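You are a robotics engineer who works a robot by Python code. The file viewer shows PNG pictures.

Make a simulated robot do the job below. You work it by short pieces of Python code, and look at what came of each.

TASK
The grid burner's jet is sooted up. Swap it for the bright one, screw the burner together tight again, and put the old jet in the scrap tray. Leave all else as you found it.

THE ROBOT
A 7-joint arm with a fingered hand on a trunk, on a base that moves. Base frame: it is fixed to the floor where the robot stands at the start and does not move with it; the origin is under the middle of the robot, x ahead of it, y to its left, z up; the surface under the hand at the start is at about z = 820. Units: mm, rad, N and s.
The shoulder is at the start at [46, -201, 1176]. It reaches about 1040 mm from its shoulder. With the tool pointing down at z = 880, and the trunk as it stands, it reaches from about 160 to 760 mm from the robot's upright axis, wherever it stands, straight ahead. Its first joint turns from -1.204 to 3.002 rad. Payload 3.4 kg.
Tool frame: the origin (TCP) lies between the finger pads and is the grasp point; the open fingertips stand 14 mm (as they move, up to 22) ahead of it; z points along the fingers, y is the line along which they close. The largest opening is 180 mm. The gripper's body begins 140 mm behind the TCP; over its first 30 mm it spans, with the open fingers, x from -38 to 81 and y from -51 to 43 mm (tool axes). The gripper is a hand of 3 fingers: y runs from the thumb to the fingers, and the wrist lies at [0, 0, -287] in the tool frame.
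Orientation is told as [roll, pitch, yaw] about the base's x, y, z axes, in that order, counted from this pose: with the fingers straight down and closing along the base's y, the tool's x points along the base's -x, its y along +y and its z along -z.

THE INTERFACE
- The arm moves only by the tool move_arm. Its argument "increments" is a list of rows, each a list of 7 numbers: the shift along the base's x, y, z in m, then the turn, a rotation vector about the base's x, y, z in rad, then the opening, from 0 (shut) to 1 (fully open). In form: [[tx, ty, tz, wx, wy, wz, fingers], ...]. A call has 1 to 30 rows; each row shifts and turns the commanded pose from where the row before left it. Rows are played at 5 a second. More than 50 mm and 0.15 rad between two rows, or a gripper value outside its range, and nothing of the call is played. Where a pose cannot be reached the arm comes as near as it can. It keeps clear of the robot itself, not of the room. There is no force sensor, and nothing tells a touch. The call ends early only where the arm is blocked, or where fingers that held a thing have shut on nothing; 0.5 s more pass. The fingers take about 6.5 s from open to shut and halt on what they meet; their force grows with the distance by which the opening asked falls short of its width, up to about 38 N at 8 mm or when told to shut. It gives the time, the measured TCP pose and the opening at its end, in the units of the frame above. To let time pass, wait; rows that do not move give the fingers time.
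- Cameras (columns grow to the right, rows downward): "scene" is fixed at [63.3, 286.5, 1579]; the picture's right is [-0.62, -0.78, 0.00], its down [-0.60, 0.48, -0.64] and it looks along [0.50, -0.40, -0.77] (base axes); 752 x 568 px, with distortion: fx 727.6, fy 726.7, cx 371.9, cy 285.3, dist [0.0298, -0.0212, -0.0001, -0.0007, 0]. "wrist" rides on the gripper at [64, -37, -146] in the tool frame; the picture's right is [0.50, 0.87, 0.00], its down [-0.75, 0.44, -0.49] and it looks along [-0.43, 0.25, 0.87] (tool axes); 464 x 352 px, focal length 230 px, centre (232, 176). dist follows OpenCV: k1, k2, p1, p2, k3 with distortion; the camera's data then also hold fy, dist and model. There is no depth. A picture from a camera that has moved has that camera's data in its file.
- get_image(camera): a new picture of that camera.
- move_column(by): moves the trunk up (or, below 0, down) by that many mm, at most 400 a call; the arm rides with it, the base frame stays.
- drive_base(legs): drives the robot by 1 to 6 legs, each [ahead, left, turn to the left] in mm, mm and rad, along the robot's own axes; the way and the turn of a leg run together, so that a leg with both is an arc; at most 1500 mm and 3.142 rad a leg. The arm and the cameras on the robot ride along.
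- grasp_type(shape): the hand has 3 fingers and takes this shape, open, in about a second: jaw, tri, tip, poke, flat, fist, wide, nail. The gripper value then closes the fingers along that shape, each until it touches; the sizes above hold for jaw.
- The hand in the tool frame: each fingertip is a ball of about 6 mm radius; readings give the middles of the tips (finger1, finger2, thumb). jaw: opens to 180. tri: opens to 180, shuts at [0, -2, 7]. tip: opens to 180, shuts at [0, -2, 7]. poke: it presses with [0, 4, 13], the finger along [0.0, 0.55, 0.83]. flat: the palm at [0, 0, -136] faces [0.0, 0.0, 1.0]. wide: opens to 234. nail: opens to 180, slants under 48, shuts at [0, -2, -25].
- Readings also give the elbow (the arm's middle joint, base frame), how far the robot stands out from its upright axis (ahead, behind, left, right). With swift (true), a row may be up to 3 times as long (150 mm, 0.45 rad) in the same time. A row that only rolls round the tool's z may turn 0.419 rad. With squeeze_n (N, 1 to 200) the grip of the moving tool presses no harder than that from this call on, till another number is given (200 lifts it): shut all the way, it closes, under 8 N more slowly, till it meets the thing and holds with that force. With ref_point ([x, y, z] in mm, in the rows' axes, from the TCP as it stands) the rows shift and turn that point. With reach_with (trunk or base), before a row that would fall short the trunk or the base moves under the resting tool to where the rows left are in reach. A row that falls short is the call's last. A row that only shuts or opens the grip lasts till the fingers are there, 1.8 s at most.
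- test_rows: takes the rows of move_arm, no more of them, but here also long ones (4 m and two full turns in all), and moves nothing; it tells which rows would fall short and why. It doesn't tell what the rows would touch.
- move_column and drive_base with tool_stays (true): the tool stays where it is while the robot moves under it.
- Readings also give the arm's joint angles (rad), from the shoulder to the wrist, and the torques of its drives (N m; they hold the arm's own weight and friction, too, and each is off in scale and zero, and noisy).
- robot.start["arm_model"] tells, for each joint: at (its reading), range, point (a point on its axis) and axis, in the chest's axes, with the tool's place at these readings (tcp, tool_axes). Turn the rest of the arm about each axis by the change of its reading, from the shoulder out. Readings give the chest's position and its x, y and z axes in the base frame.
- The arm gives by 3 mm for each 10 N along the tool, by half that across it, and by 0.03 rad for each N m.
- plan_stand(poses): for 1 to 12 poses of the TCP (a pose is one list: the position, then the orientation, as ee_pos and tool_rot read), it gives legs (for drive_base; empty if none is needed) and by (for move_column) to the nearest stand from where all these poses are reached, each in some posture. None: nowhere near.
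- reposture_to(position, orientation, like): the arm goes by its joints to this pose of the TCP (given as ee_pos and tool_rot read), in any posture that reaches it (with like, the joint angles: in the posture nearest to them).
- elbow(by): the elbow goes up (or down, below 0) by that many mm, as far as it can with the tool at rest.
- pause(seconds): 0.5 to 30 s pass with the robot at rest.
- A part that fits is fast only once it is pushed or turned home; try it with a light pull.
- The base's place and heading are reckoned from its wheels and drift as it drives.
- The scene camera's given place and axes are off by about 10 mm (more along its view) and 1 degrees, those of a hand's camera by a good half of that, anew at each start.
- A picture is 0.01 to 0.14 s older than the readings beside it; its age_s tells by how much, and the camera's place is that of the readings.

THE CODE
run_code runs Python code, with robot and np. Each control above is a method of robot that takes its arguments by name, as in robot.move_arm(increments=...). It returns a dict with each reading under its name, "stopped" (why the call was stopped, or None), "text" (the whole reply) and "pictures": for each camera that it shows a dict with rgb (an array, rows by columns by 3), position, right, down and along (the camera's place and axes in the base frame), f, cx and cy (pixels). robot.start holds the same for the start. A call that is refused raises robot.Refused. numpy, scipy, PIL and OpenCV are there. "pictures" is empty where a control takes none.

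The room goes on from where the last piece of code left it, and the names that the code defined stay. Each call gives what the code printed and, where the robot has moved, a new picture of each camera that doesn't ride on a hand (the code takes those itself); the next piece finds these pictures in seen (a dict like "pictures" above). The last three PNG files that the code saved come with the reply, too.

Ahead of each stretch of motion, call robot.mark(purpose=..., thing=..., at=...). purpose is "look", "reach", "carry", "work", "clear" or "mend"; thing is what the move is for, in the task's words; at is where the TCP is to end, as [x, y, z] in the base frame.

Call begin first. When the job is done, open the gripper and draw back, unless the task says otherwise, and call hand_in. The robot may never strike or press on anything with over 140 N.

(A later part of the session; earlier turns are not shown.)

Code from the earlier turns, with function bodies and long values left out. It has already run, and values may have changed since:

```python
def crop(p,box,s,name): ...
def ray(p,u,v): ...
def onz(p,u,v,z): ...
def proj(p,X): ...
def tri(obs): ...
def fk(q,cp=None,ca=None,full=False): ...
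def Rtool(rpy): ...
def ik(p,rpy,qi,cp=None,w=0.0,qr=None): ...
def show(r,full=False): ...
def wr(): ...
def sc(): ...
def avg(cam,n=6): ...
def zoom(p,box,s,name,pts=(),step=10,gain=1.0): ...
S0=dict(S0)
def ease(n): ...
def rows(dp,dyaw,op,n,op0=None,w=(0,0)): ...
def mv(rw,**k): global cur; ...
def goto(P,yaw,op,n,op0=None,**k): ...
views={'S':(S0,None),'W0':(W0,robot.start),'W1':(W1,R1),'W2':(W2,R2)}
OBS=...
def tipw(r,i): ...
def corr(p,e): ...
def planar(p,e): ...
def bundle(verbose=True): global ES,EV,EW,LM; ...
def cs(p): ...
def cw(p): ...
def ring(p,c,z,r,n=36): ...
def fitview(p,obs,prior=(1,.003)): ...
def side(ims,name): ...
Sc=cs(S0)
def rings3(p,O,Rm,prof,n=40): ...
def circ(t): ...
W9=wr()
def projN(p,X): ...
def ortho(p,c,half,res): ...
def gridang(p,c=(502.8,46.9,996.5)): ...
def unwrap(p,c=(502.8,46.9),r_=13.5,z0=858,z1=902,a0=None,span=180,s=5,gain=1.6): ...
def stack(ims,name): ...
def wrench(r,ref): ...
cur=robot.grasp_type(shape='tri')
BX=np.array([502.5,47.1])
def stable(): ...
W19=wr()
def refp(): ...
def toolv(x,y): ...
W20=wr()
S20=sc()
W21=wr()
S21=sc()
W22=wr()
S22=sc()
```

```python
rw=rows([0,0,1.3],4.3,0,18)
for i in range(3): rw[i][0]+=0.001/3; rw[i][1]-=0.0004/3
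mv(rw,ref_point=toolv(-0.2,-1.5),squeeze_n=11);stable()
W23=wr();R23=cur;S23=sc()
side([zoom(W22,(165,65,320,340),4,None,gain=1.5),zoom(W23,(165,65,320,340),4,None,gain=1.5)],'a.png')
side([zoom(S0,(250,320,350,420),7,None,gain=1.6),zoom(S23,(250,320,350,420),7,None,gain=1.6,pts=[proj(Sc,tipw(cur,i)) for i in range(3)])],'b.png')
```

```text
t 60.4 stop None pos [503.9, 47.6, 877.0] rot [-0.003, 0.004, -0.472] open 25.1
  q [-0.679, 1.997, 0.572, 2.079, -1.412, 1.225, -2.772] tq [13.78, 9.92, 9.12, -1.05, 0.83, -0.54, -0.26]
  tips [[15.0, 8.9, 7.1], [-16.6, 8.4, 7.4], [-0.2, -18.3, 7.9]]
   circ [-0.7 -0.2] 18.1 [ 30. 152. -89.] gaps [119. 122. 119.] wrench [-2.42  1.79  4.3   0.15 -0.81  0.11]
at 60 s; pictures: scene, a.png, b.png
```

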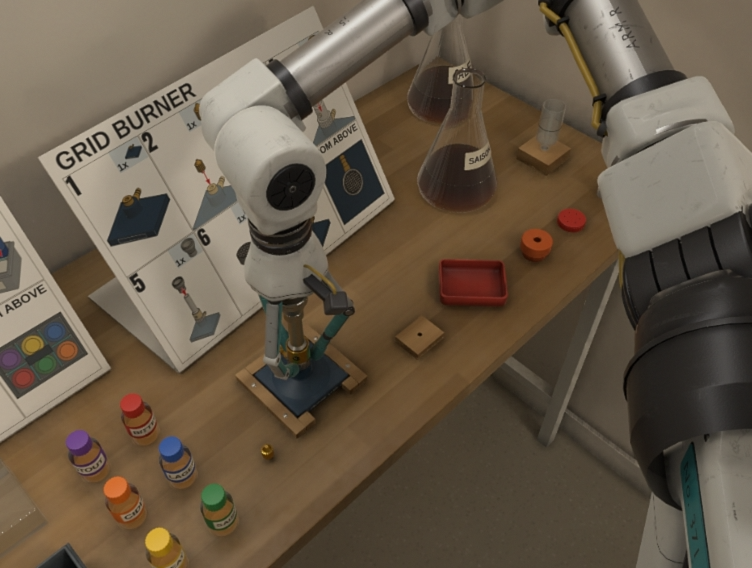

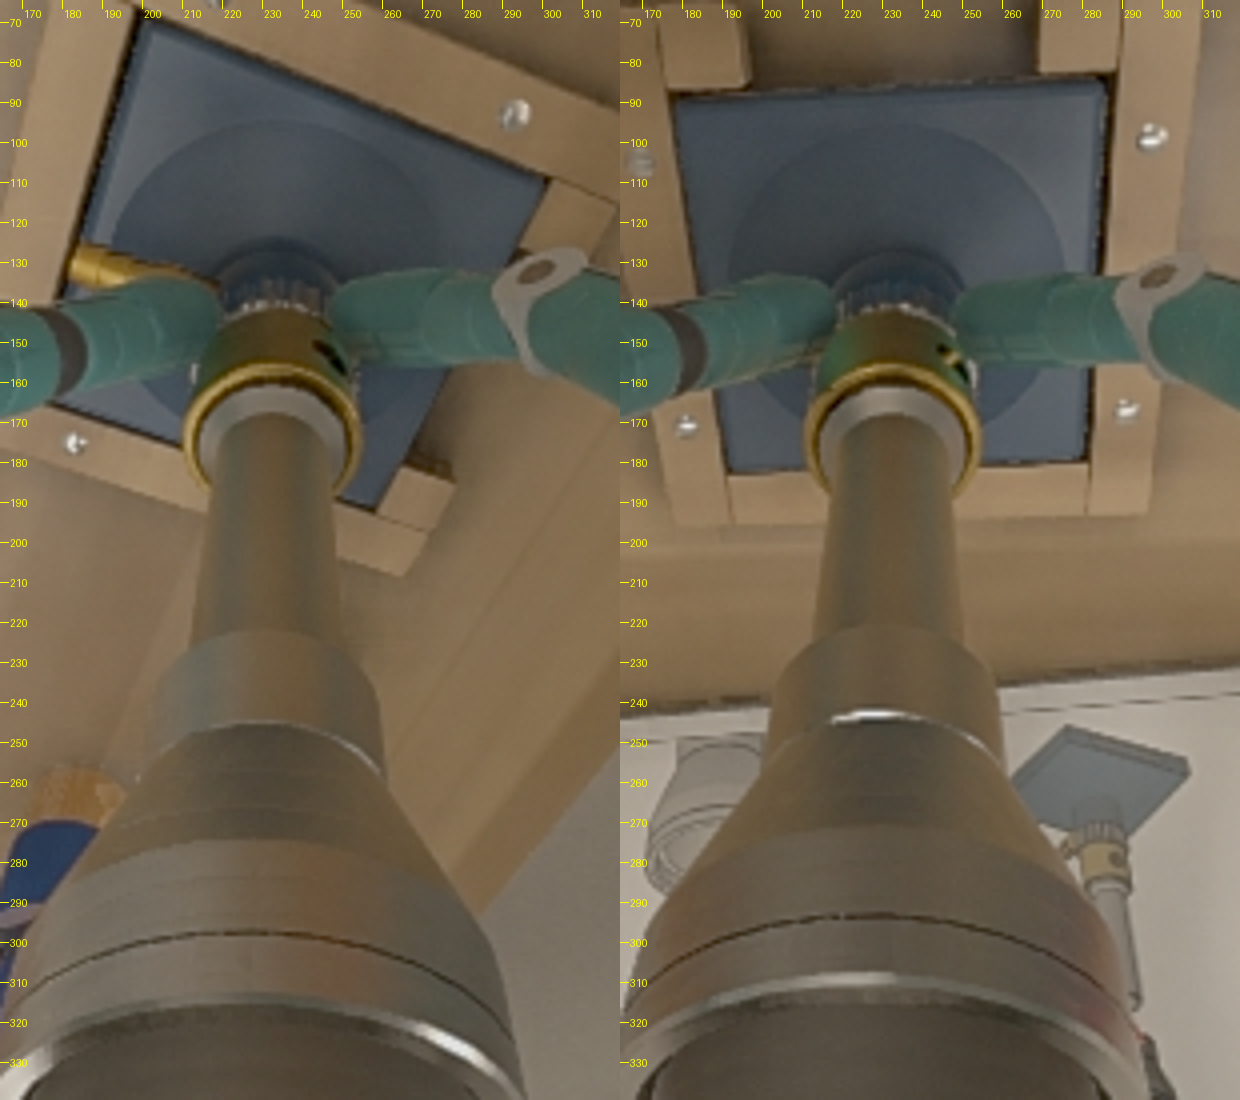

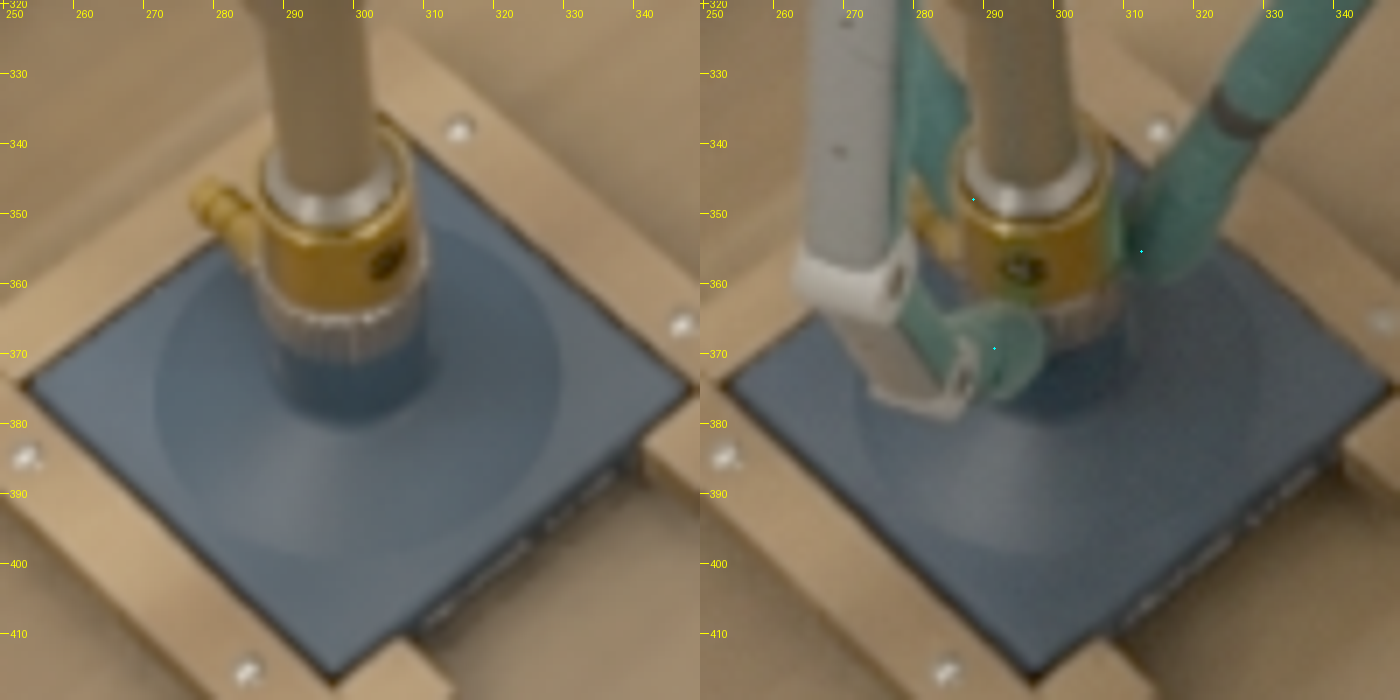

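```python
print(robot.get_image(camera='scene').keys())
robot.mark(purpose='reach',thing='burner barrel',at=[502.7,47.6,919])
back=rows(np.array([502.7,47.8,919.5])-cur['ee_pos'],-5.6,37,18)
print(max(abs(q[5]) for q in back))
try:
    print(robot.test_rows(increments=back)['text'])
except robot.Refused as e: print('ref',e)
```

```text
dict_keys(['stopped', 'text', 'taken', 'pictures'])
0.3879286694101511
every row is in reach
fingertips at the last pose, as now bent (base frame): [[486.0, 53.0, 912.0], [516.0, 60.0, 912.0], [506.0, 31.0, 912.0]]
at 60 s; pictures: scene
```

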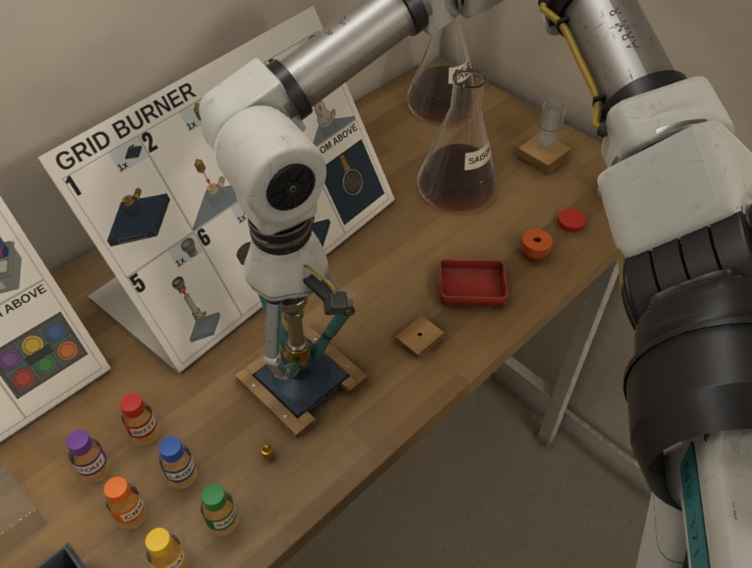

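```python
def mvs(rw,**k):
    try: return mv(rw,**k)
    except robot.Refused as e:
        print('refused',e); return mv(rw,swift=True,**k)
for i,o in zip((-3,-2,-1),(32,28,24)): back[i][6]=o/180
mvs([[0,0,0,0,0,0,38/180]]+back)
W24=wr();R24=cur;S24=sc();REF=cur
print(gridang(cw(W24),(502.8,46.9,998.5)))
side([zoom(W9,(165,35,320,310),4,None,gain=1.5),zoom(W24,(165,35,320,310),4,None,gain=1.5)],'a.png')
side([zoom(S0,(250,320,350,420),7,None,gain=1.6),zoom(S24,(250,320,350,420),7,None,gain=1.6)],'b.png')
```

```text
refused row 4 steps farther than a row can; nothing moved
t 65.6 stop None pos [503.1, 49.4, 918.9] rot [0.0, 0.002, 0.212] open 23.7
  q [-0.316, 2.313, 0.113, 2.103, -1.094, 0.948, 2.658] tq [13.3, 9.77, 5.75, -2.63, 0.68, 0.0, -0.19]
  tips [[16.3, 8.6, 7.7], [-15.3, 9.2, 7.5], [-0.2, -18.3, 7.9]]
(46.2, 3.09)
at 66 s; pictures: scene, a.png, b.png
```

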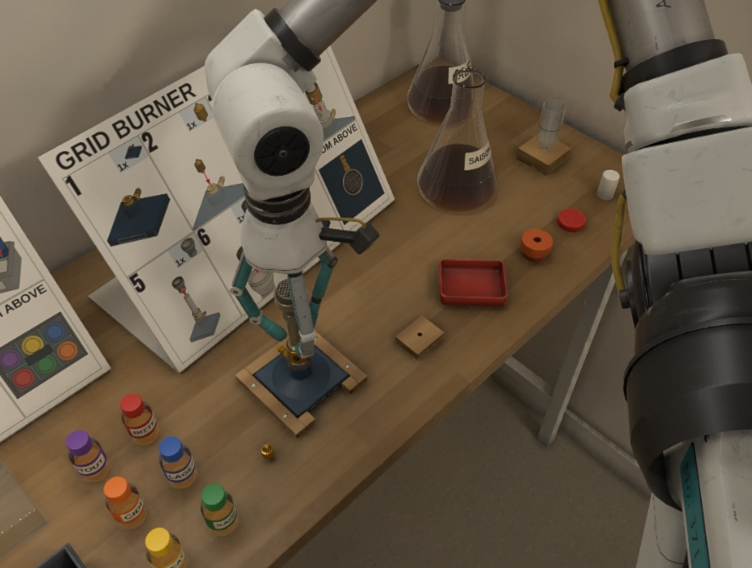

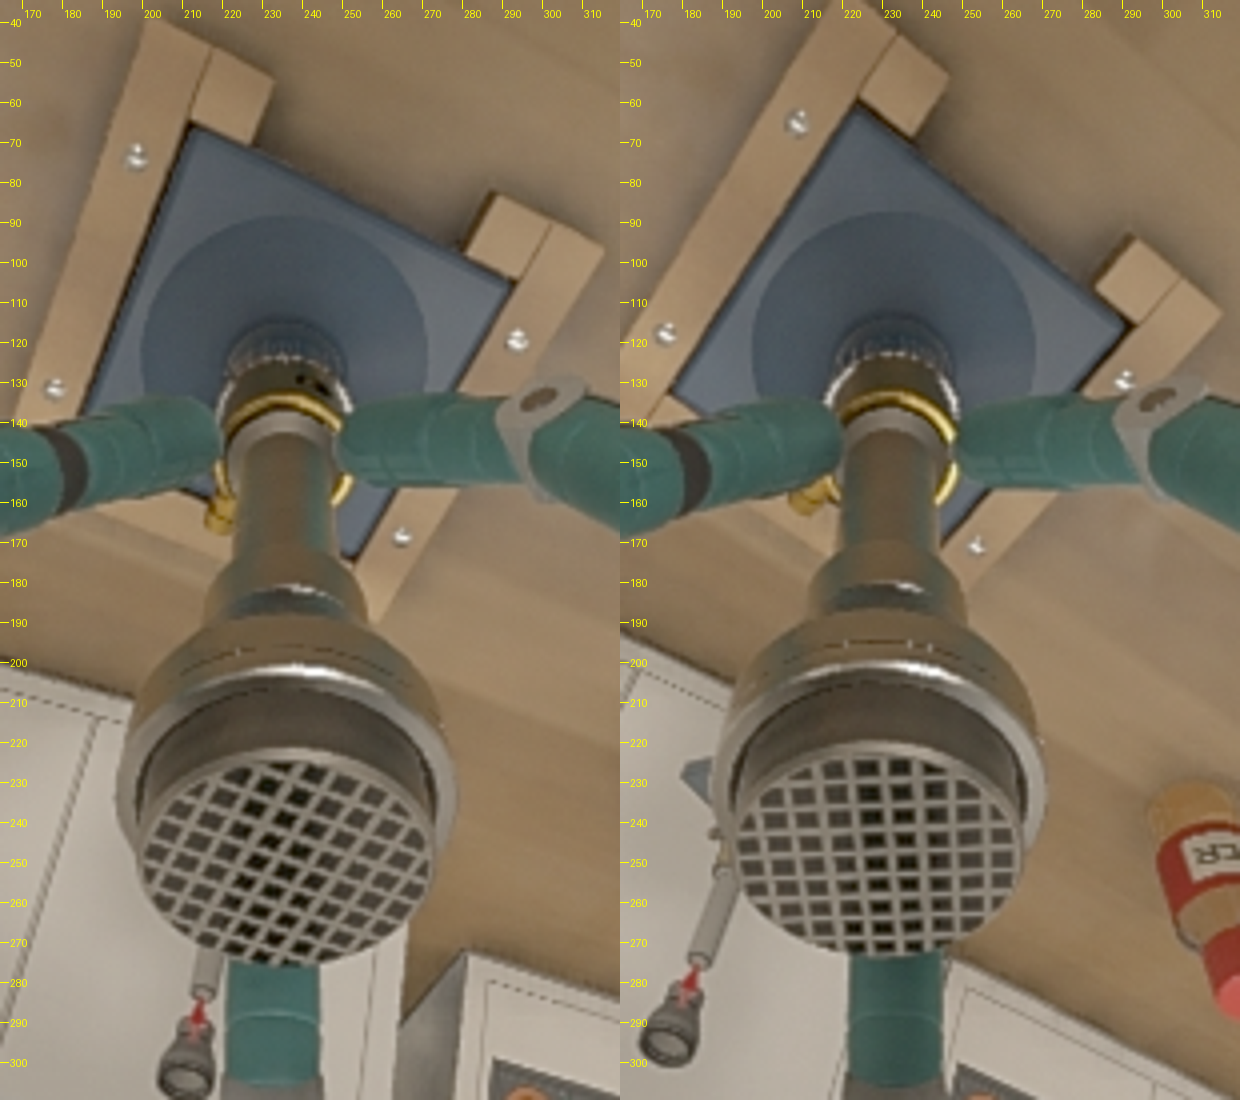

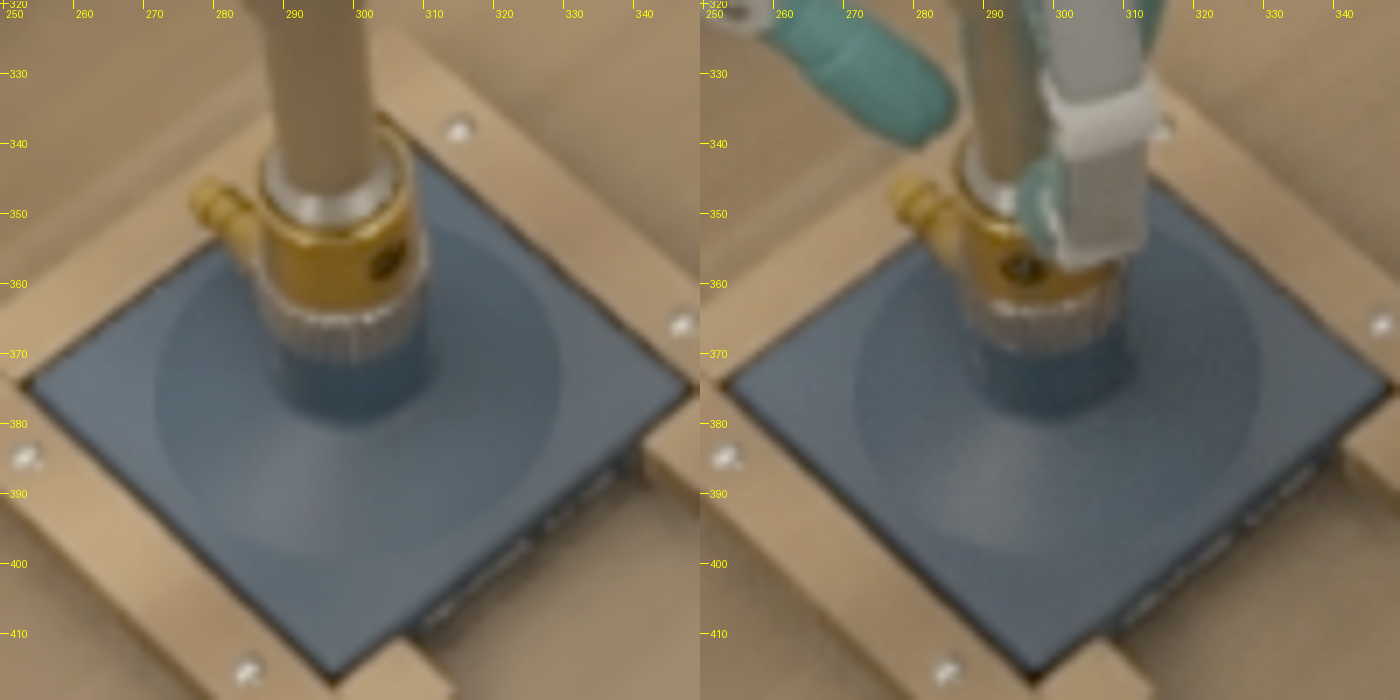

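```python
mv([[-0.0003,-0.0015,0,0,0,0,24/180],[0,0,0,0,0,0,0.0]],squeeze_n=8)
W25=wr();R25=cur
robot.mark(purpose='work',thing='burner barrel',at=[502.8,47.5,921])
if stable():
    mv(rows([0,0,1.6],2.6,0,11),ref_point=toolv(0,-0.8));stable()
W26=wr();R26=cur;S26=sc()
print(gridang(cw(W26),(502.8,46.9,999.5)),(46.2+np.degrees(2.6))%90)
side([zoom(W25,(165,35,320,310),4,None,gain=1.5),zoom(W26,(165,35,320,310),4,None,gain=1.5)],'a.png')
side([zoom(S0,(250,320,350,420),7,None,gain=1.6),zoom(S26,(250,320,350,420),7,None,gain=1.6)],'b.png')
```

```text
t 66.9 stop None pos [501.3, 46.6, 918.9] rot [0.0, 0.002, 0.214] open 12.0
  q [-0.314, 2.309, 0.11, 2.107, -1.098, 0.948, 2.658] tq [12.49, 10.74, 6.18, -3.02, 0.57, -0.13, -0.15]
  tips [[9.1, 5.0, 7.4], [-11.7, 7.5, 7.3], [-0.1, -11.7, 7.2]]
   circ [-2.   0.2] 12.1 [ 23. 143. -81.] gaps [104. 120. 136.] wrench [ 0.39  2.01 -0.74 -0.51 -0.14 -0.04]
t 69.7 stop None pos [503.3, 46.3, 920.1] rot [-0.007, -0.002, 2.814] open 12.6
  q [-0.449, 2.059, 0.405, 2.094, -1.29, 1.21, 0.176] tq [11.72, 10.27, 7.4, -0.22, 1.27, 0.39, -0.26]
  tips [[8.2, 5.3, 6.7], [-12.8, 6.5, 6.5], [-0.1, -11.7, 7.2]]
   circ [-2.6  0.1] 12.0 [ 26. 148. -78.] gaps [104. 122. 134.] wrench [-5.08  0.43  1.59 -0.37 -0.77  0.07]
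(6.0, 3.06) 15.16902673401404
at 70 s; pictures: scene, a.png, b.png
```

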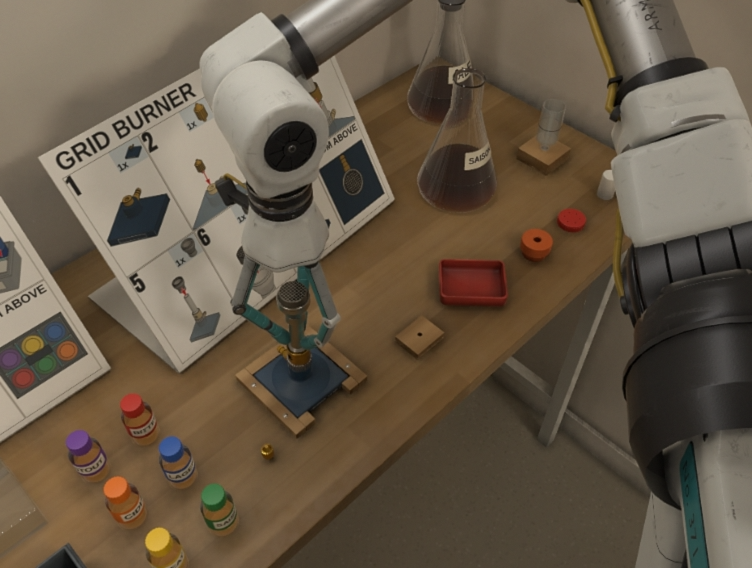

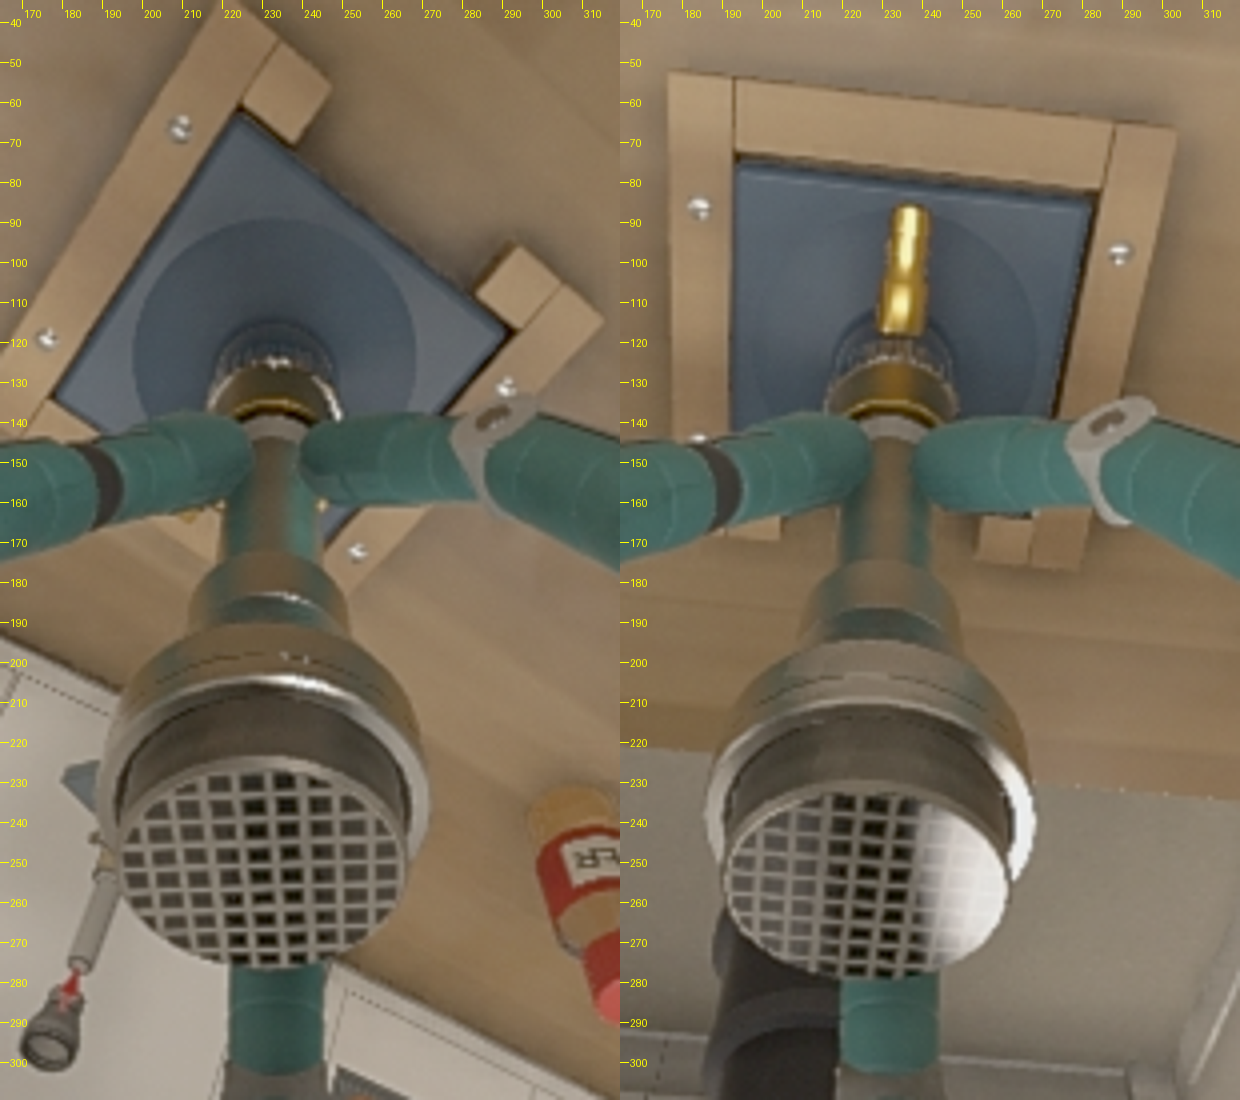

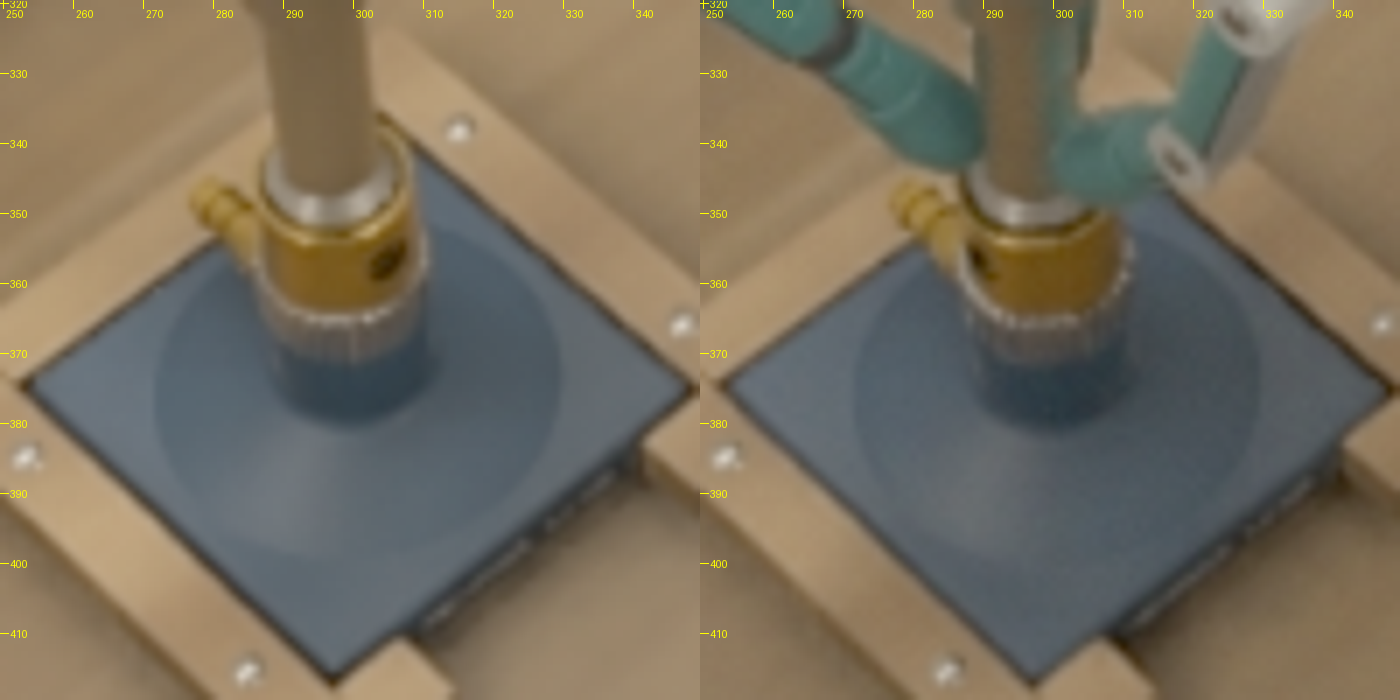

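```python
mvs(rows([1.0,-0.4,3.0],1.2,0,9),ref_point=toolv(-1.8,-0.9));stable()
W27=wr();R27=cur;S27=avg('scene',4)
print(gridang(cw(W27),(502.8,46.9,1002)),(6+np.degrees(1.2))%90)
side([zoom(W26,(165,35,320,310),4,None,gain=1.5),zoom(W27,(165,35,320,310),4,None,gain=1.5)],'a.png')
side([zoom(S0,(250,320,350,420),7,None,gain=1.6),zoom(S27,(250,320,350,420),7,None,gain=1.6)],'b.png')
```

```text
t 72.0 stop None pos [503.6, 47.5, 922.8] rot [-0.005, 0.0, -2.271] open 12.7
  q [-0.525, 2.007, 0.522, 2.086, -1.323, 1.283, -1.004] tq [13.87, 10.26, 9.25, -1.47, 1.21, 0.21, -0.24]
  tips [[8.4, 4.1, 7.2], [-12.8, 6.5, 6.5], [-0.1, -11.7, 7.2]]
   circ [-2.8 -0.1] 12.0 [ 20. 147. -77.] gaps [ 97. 127. 136.] wrench [-3.13 -0.1   6.95 -0.11 -0.68  0.05]
(76.2, 2.98) 74.75493541569878
at 72 s; pictures: scene, a.png, b.png
```

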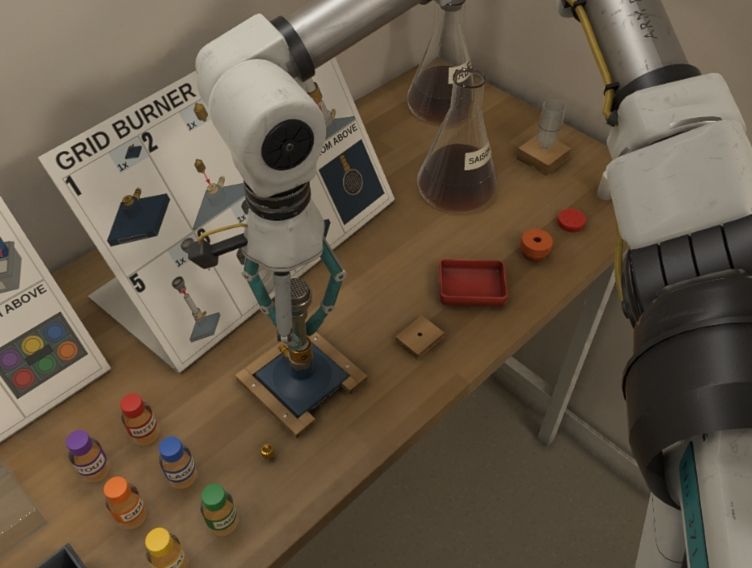

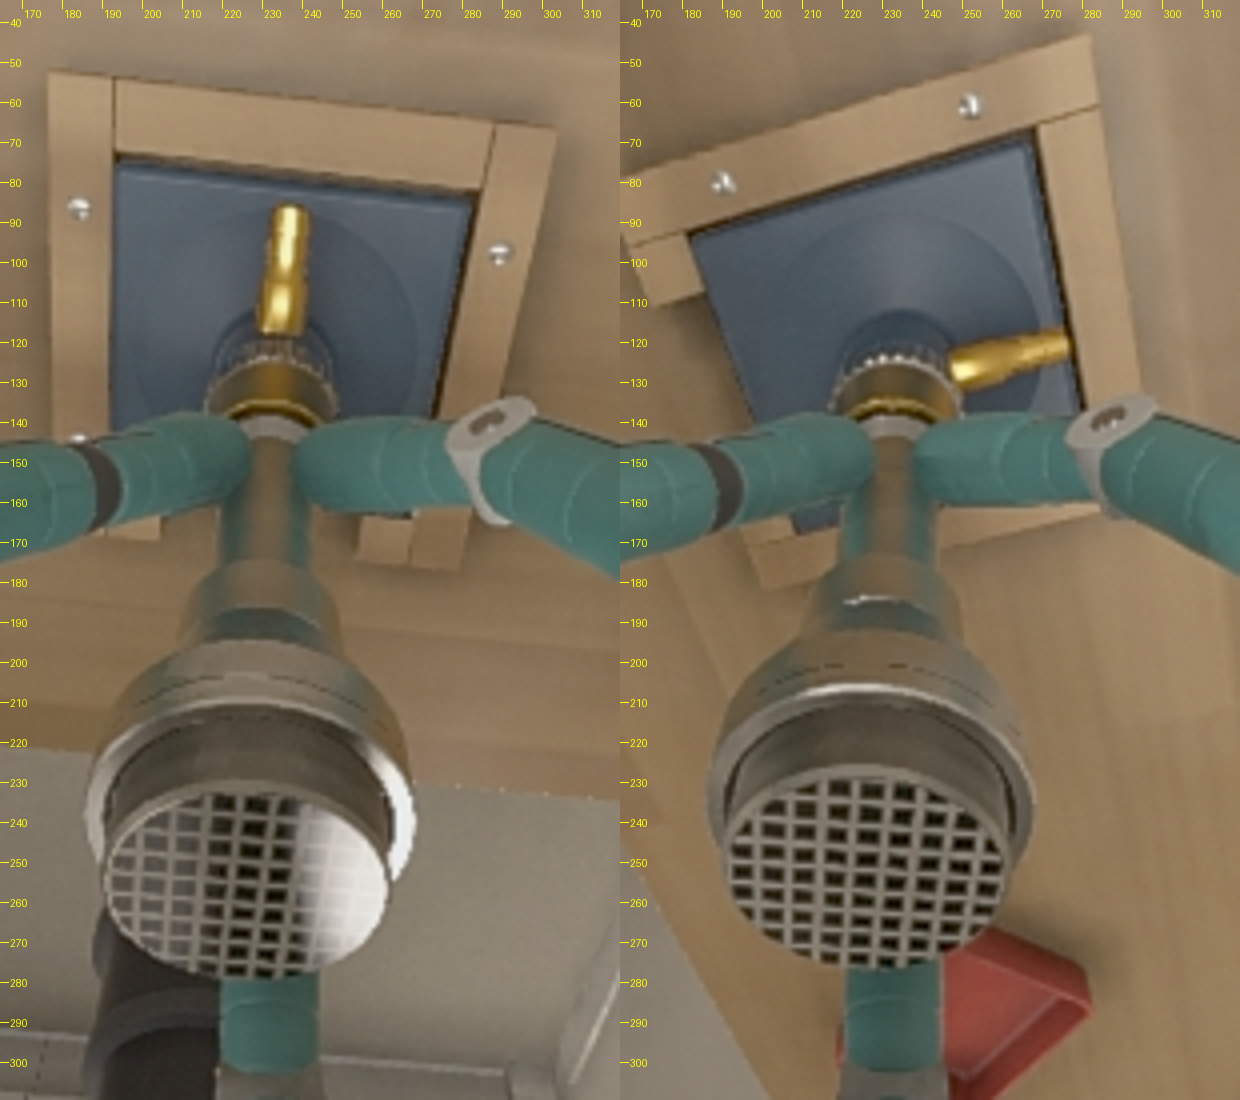

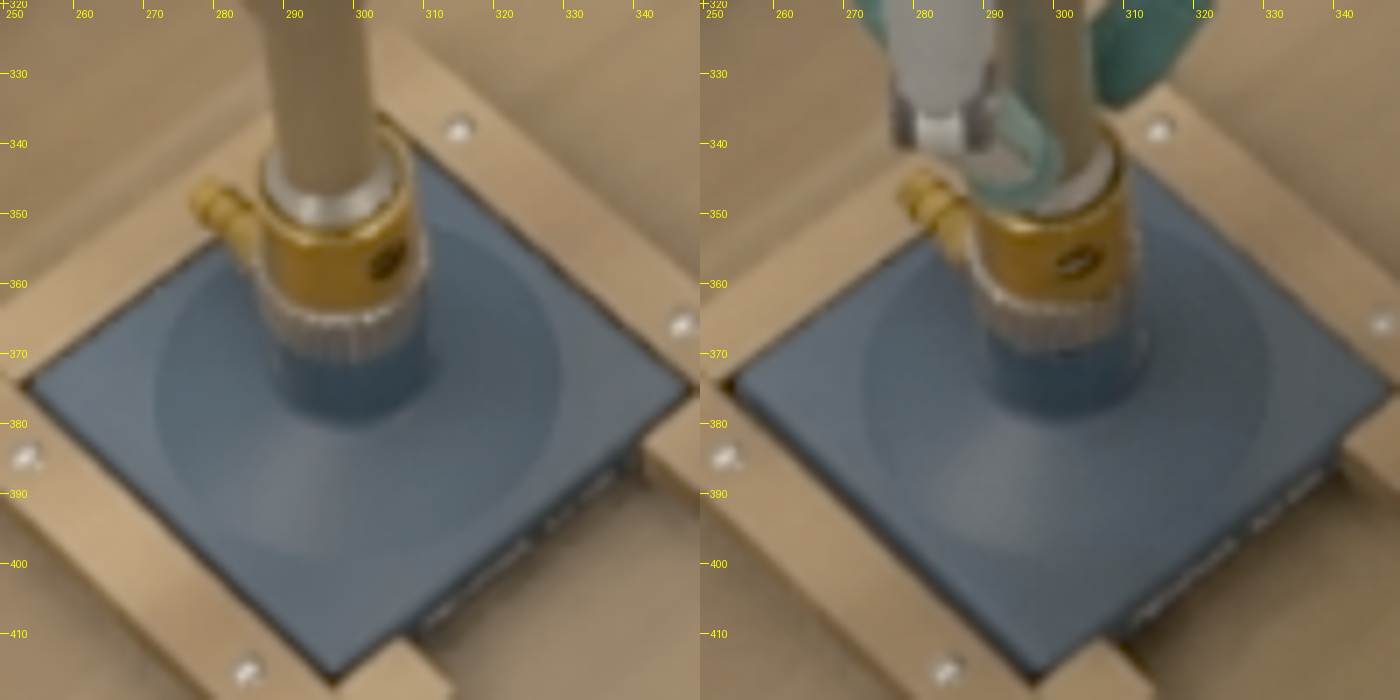

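```python
mvs(rows([0,1.0,-0.4],1.85,0,9),ref_point=toolv(-2.2,-0.9));stable()
W28=wr();R28=cur;S28=avg('scene',4)
print(gridang(cw(W28),(502.8,46.9,1001)),(76+np.degrees(1.85))%90)
side([zoom(W27,(165,35,320,310),4,None,gain=1.5),zoom(W28,(165,35,320,310),4,None,gain=1.5)],'a.png')
side([zoom(S0,(250,320,350,420),7,None,gain=1.6),zoom(S28,(250,320,350,420),7,None,gain=1.6)],'b.png')
```

```text
t 74.3 stop None pos [501.1, 49.1, 922.5] rot [-0.007, 0.003, -0.424] open 10.4
  q [-0.604, 1.981, 0.623, 2.087, -1.349, 1.332, -2.826] tq [15.05, 9.79, 9.08, -1.16, 1.13, 0.31, -0.24]
  tips [[7.6, 4.9, 7.3], [-12.9, 6.6, 8.0], [-0.1, -11.7, 7.2]]
   circ [-3.1 -0.2] 11.9 [ 25. 145. -75.] gaps [100. 120. 140.] wrench [-3.24 -1.93  7.92  0.29 -0.82  0.06]
(-0.4, 3.08) 1.9971920992023229
at 74 s; pictures: scene, a.png, b.png
```

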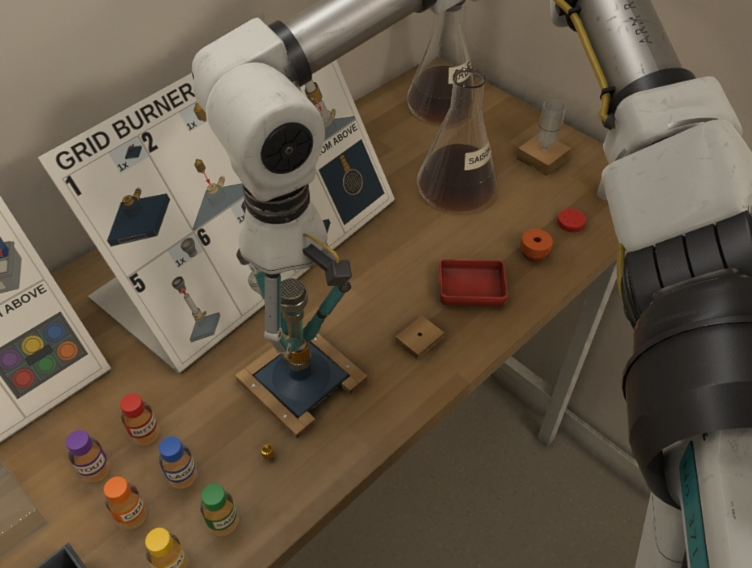

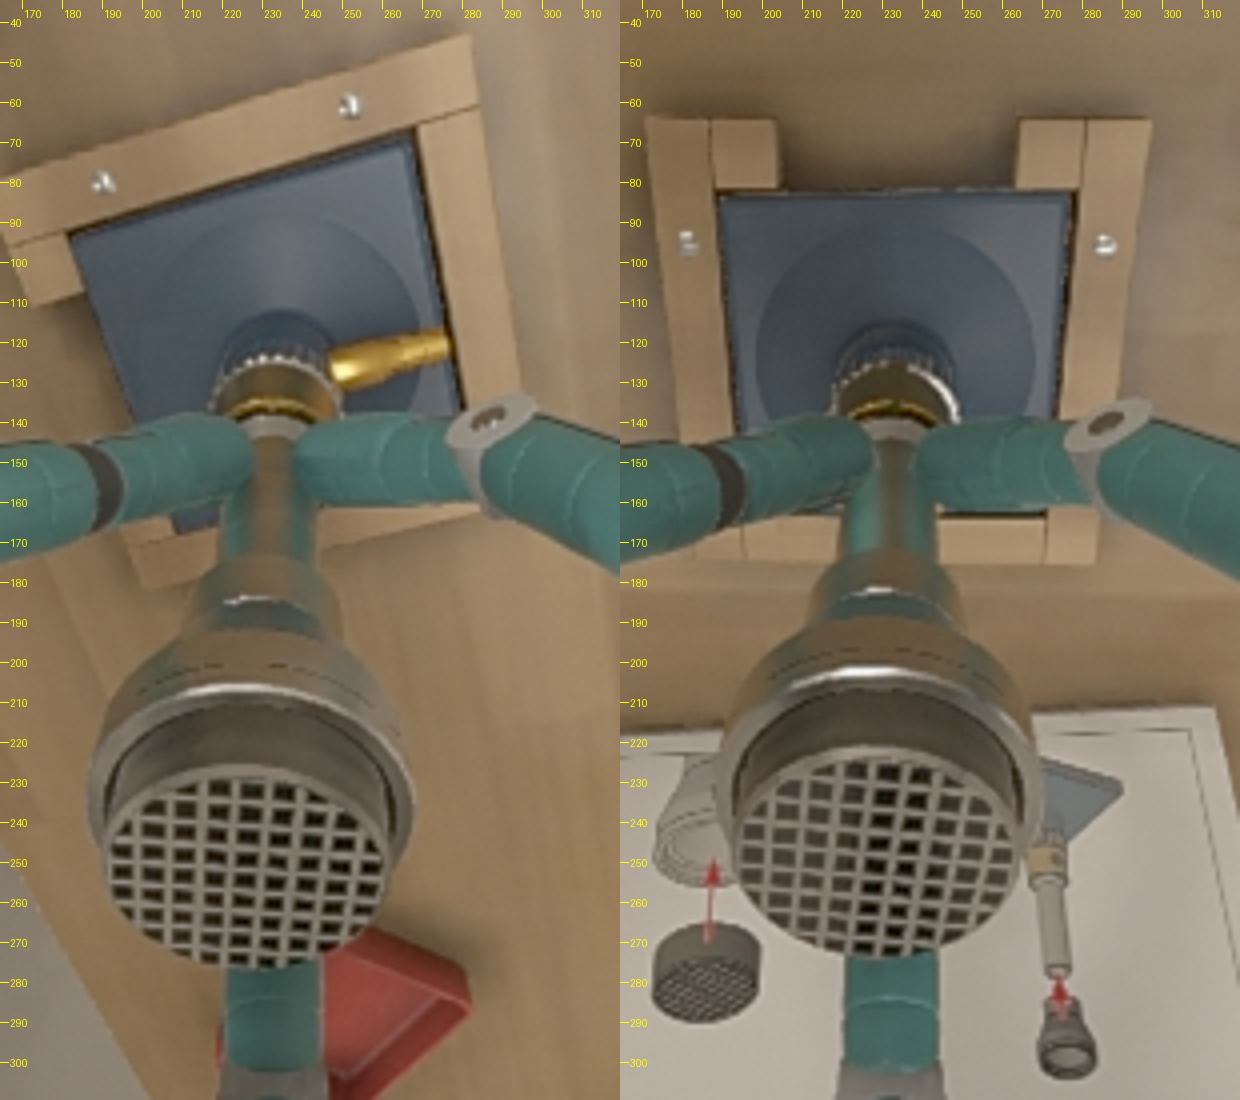

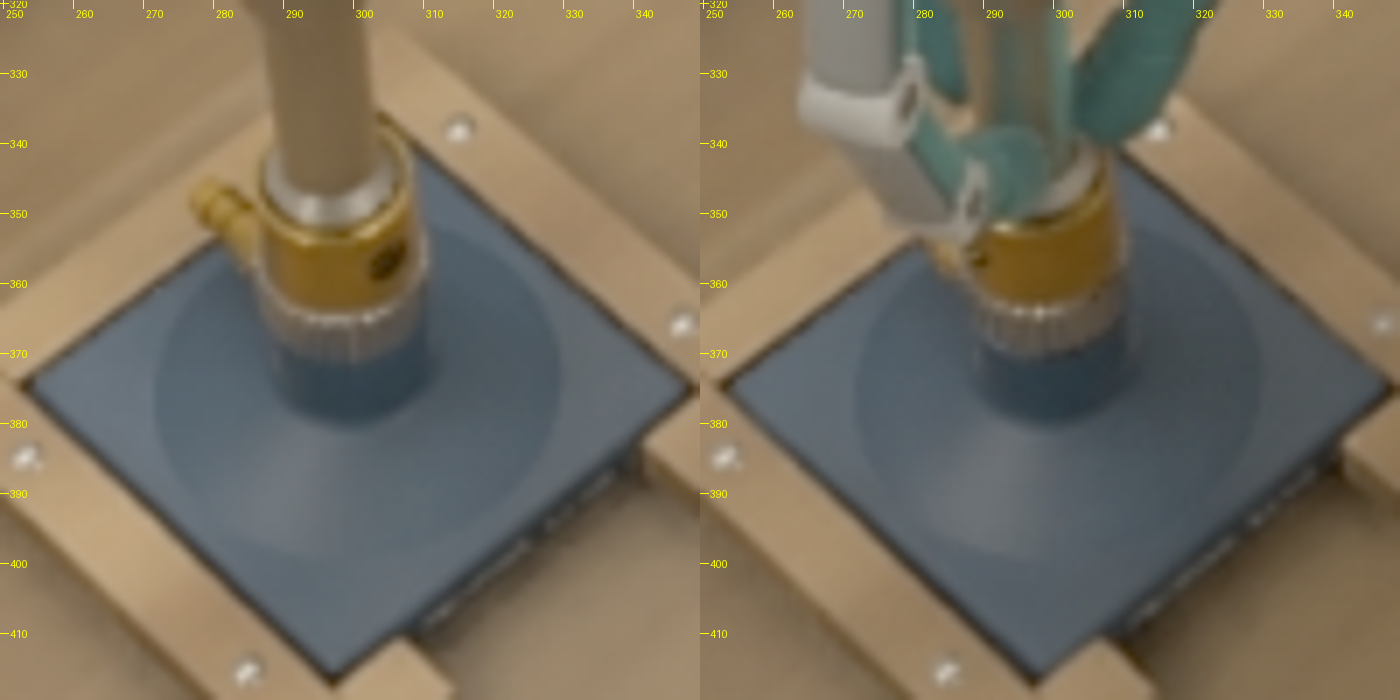

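```python
mv(rows([0.3,-0.3,3.0],0,0,2));stable()
W29=wr();R29=cur;S29=avg('scene',4)
side([zoom(W28,(165,35,320,310),4,None,gain=1.5),zoom(W29,(165,35,320,310),4,None,gain=1.5)],'a.png')
side([zoom(S28,(250,320,350,420),7,None,gain=1.6),zoom(S29,(250,320,350,420),7,None,gain=1.6)],'b.png')
```

```text
t 75.1 stop None pos [501.0, 47.3, 924.4] rot [-0.007, 0.003, -0.425] open 10.3
  q [-0.599, 1.979, 0.623, 2.087, -1.346, 1.337, -2.826] tq [15.47, 9.98, 9.73, -1.97, 1.33, 0.17, -0.3]
  tips [[7.6, 4.9, 7.3], [-12.9, 6.6, 8.0], [-0.1, -11.7, 7.2]]
   circ [-3.1 -0.2] 11.9 [ 25. 145. -75.] gaps [100. 120. 140.] wrench [-2.12 -1.06  9.75  0.19 -0.47  0.12]
at 75 s; pictures: scene, a.png, b.png
```

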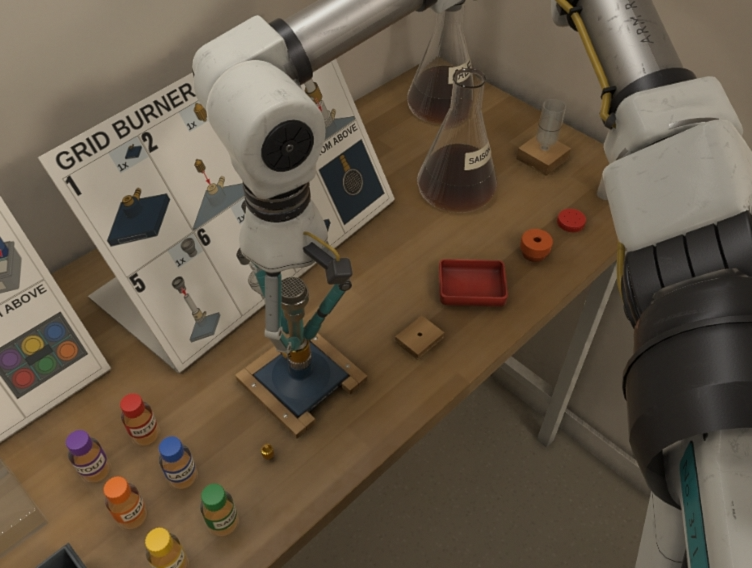

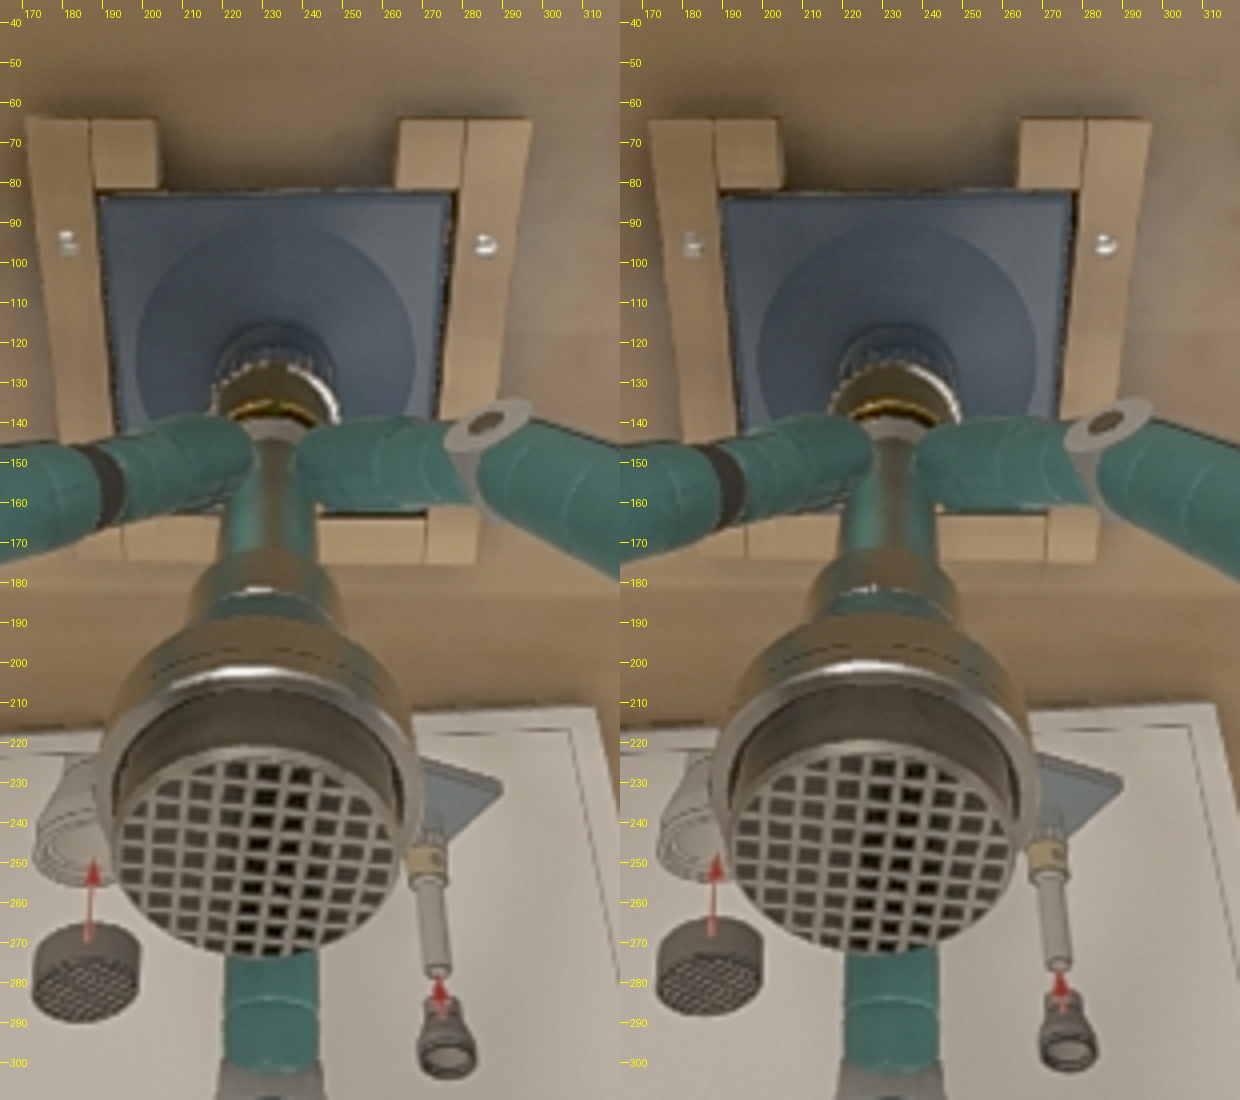

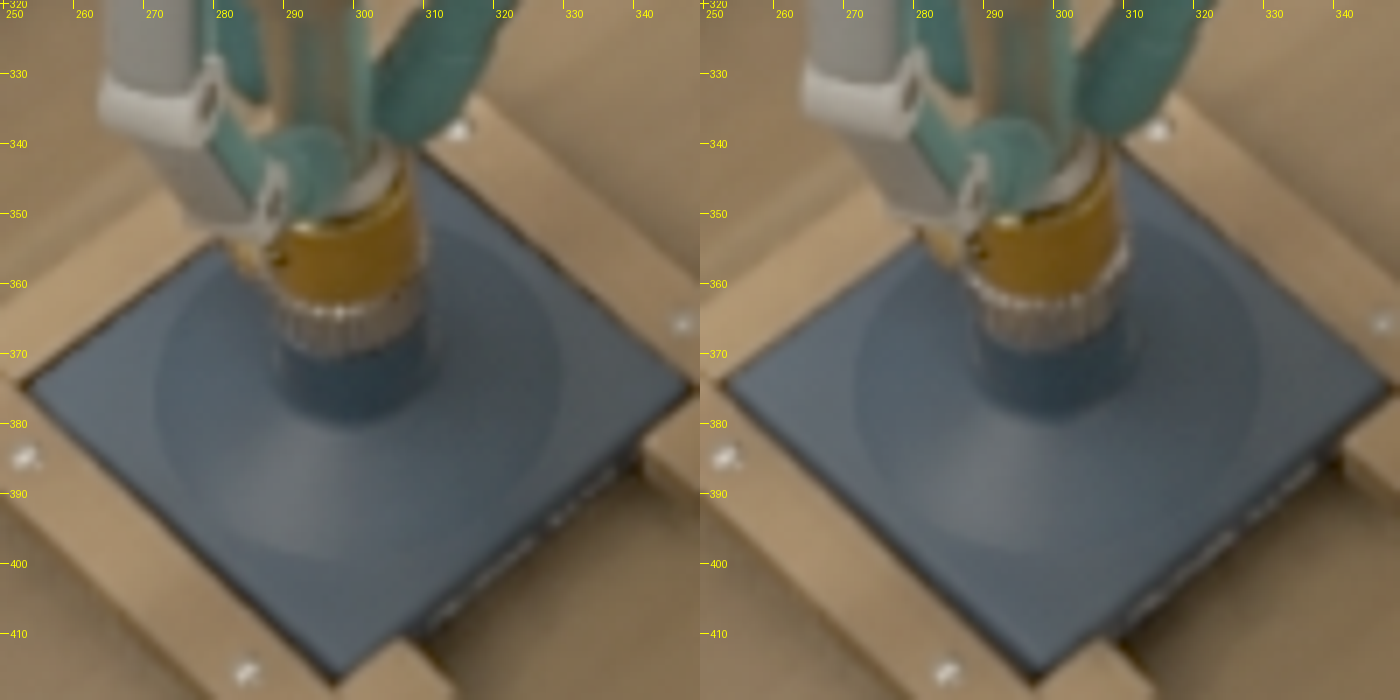

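```python
mv(rows([0,0,-4.0],0,0,2)+[[0,0,0,0,0,0,28/180]])
W30=wr();R30=cur
robot.mark(purpose='reach',thing='burner barrel',at=[502.8,47.3,921])
back=rows(np.array([502.9,47.4,921.3])-cur['ee_pos'],-5.7,28,18)
for i,o in zip((-2,-1),(24,24)): back[i][6]=o/180
mvs(back)
W31=wr();R31=cur;S31=avg('scene',4);REF=cur
print(gridang(cw(W31),(502.8,46.9,999.5)))
def findscrews(p,dbg=False):
    c=cw(p);out={}
    for k in ('s1','s2','s3','s4'):
        uv=proj(c,LM[k])
        if not(8<uv[0]<456 and 8<uv[1]<344): continue
        im,X,Y=ortho(c,LM[k],6,0.25);f=im.astype(float)
        rim=(X*X+Y*Y>25)&(X*X+Y*Y<36)
        br=(f[...,2]+1)/(f[...,0]+1)
        if np.percentile(br[rim],92)>0.72: continue
        w=np.clip(br-np.median(br[rim])-0.1,0,0.2)*(X*X+Y*Y<30)
        if w.sum()<5: continue
        P=LM[k]+[(w*X).sum()/w.sum(),(w*Y).sum()/w.sum(),0]
        out[k]=tuple(proj(c,P))
    return out
for n in (9,11,12,16,17,20,22,23,24,26,27,28,30,31):
    p=globals()['W%d'%n];o=findscrews(p);print(n,{k:(np.array(v)-proj(cw(p),LM[k])).round(1).tolist() for k,v in o.items()})
    if len(o)>=2: views['W%d'%n]=(p,None);OBS['W%d'%n]=o
side([zoom(W9,(165,35,320,310),4,None,gain=1.5),zoom(W31,(165,35,320,310),4,None,gain=1.5)],'a.png')
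side([zoom(S0,(250,320,350,420),7,None,gain=1.6),zoom(S31,(250,320,350,420),7,None,gain=1.6)],'b.png')
```

```text
t 76.5 stop None pos [500.3, 49.2, 922.2] rot [-0.007, 0.002, -0.424] open 27.6
  q [-0.616, 1.974, 0.642, 2.087, -1.353, 1.344, -2.822] tq [12.29, 9.44, 7.7, -1.69, 0.76, -0.01, -0.21]
  tips [[18.8, 10.3, 8.2], [-19.1, 10.9, 7.0], [0.1, -20.9, 7.0]]
t 80.7 stop None pos [503.3, 47.0, 921.5] rot [-0.002, 0.001, 0.157] open 22.8
  q [-0.307, 2.311, 0.11, 2.103, -1.093, 0.955, 2.709] tq [12.96, 10.59, 5.53, -2.85, 0.77, -0.1, -0.17]
  tips [[14.4, 9.1, 7.6], [-14.6, 8.5, 7.7], [-0.3, -18.0, 7.0]]
(-0.0, 3.11)
9 {'s1': [-1.0, 1.1], 's2': [-1.5, 1.5], 's3': [-1.7, 0.6], 's4': [-1.2, 0.6]}
11 {'s1': [-0.3, -1.1], 's2': [-0.6, -0.9]}
12 {'s2': [-1.7, 0.7], 's4': [-1.2, 0.3]}
16 {'s1': [-1.5, 0.6], 's2': [-1.7, 0.7], 's3': [-1.5, -0.3]}
17 {'s2': [-1.7, 2.0], 's4': [-1.7, 0.3]}
20 {'s1': [-2.2, 0.8], 's2': [-2.6, 0.6], 's3': [-1.9, -0.1]}
22 {'s1': [-4.6, -1.5], 's2': [-3.5, -1.6], 's4': [-3.3, -1.2]}
23 {'s1': [-0.0, 0.6], 's2': [0.0, 1.3], 's3': [-0.2, 0.6], 's4': [-0.1, 0.6]}
24 {'s1': [0.2, -0.7], 's2': [0.3, -0.7], 's4': [0.1, -0.6]}
26 {}
27 {'s3': [-0.8, -2.4], 's4': [-0.6, -3.2]}
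28 {'s2': [0.2, -1.8], 's3': [1.1, -2.0]}
30 {'s2': [0.2, 0.1], 's3': [0.1, -0.5]}
31 {'s1': [-0.1, 0.2], 's2': [-0.3, -0.1], 's3': [-0.2, -0.3], 's4': [-0.3, 0.1]}
at 81 s; pictures: scene, a.png, b.png
```

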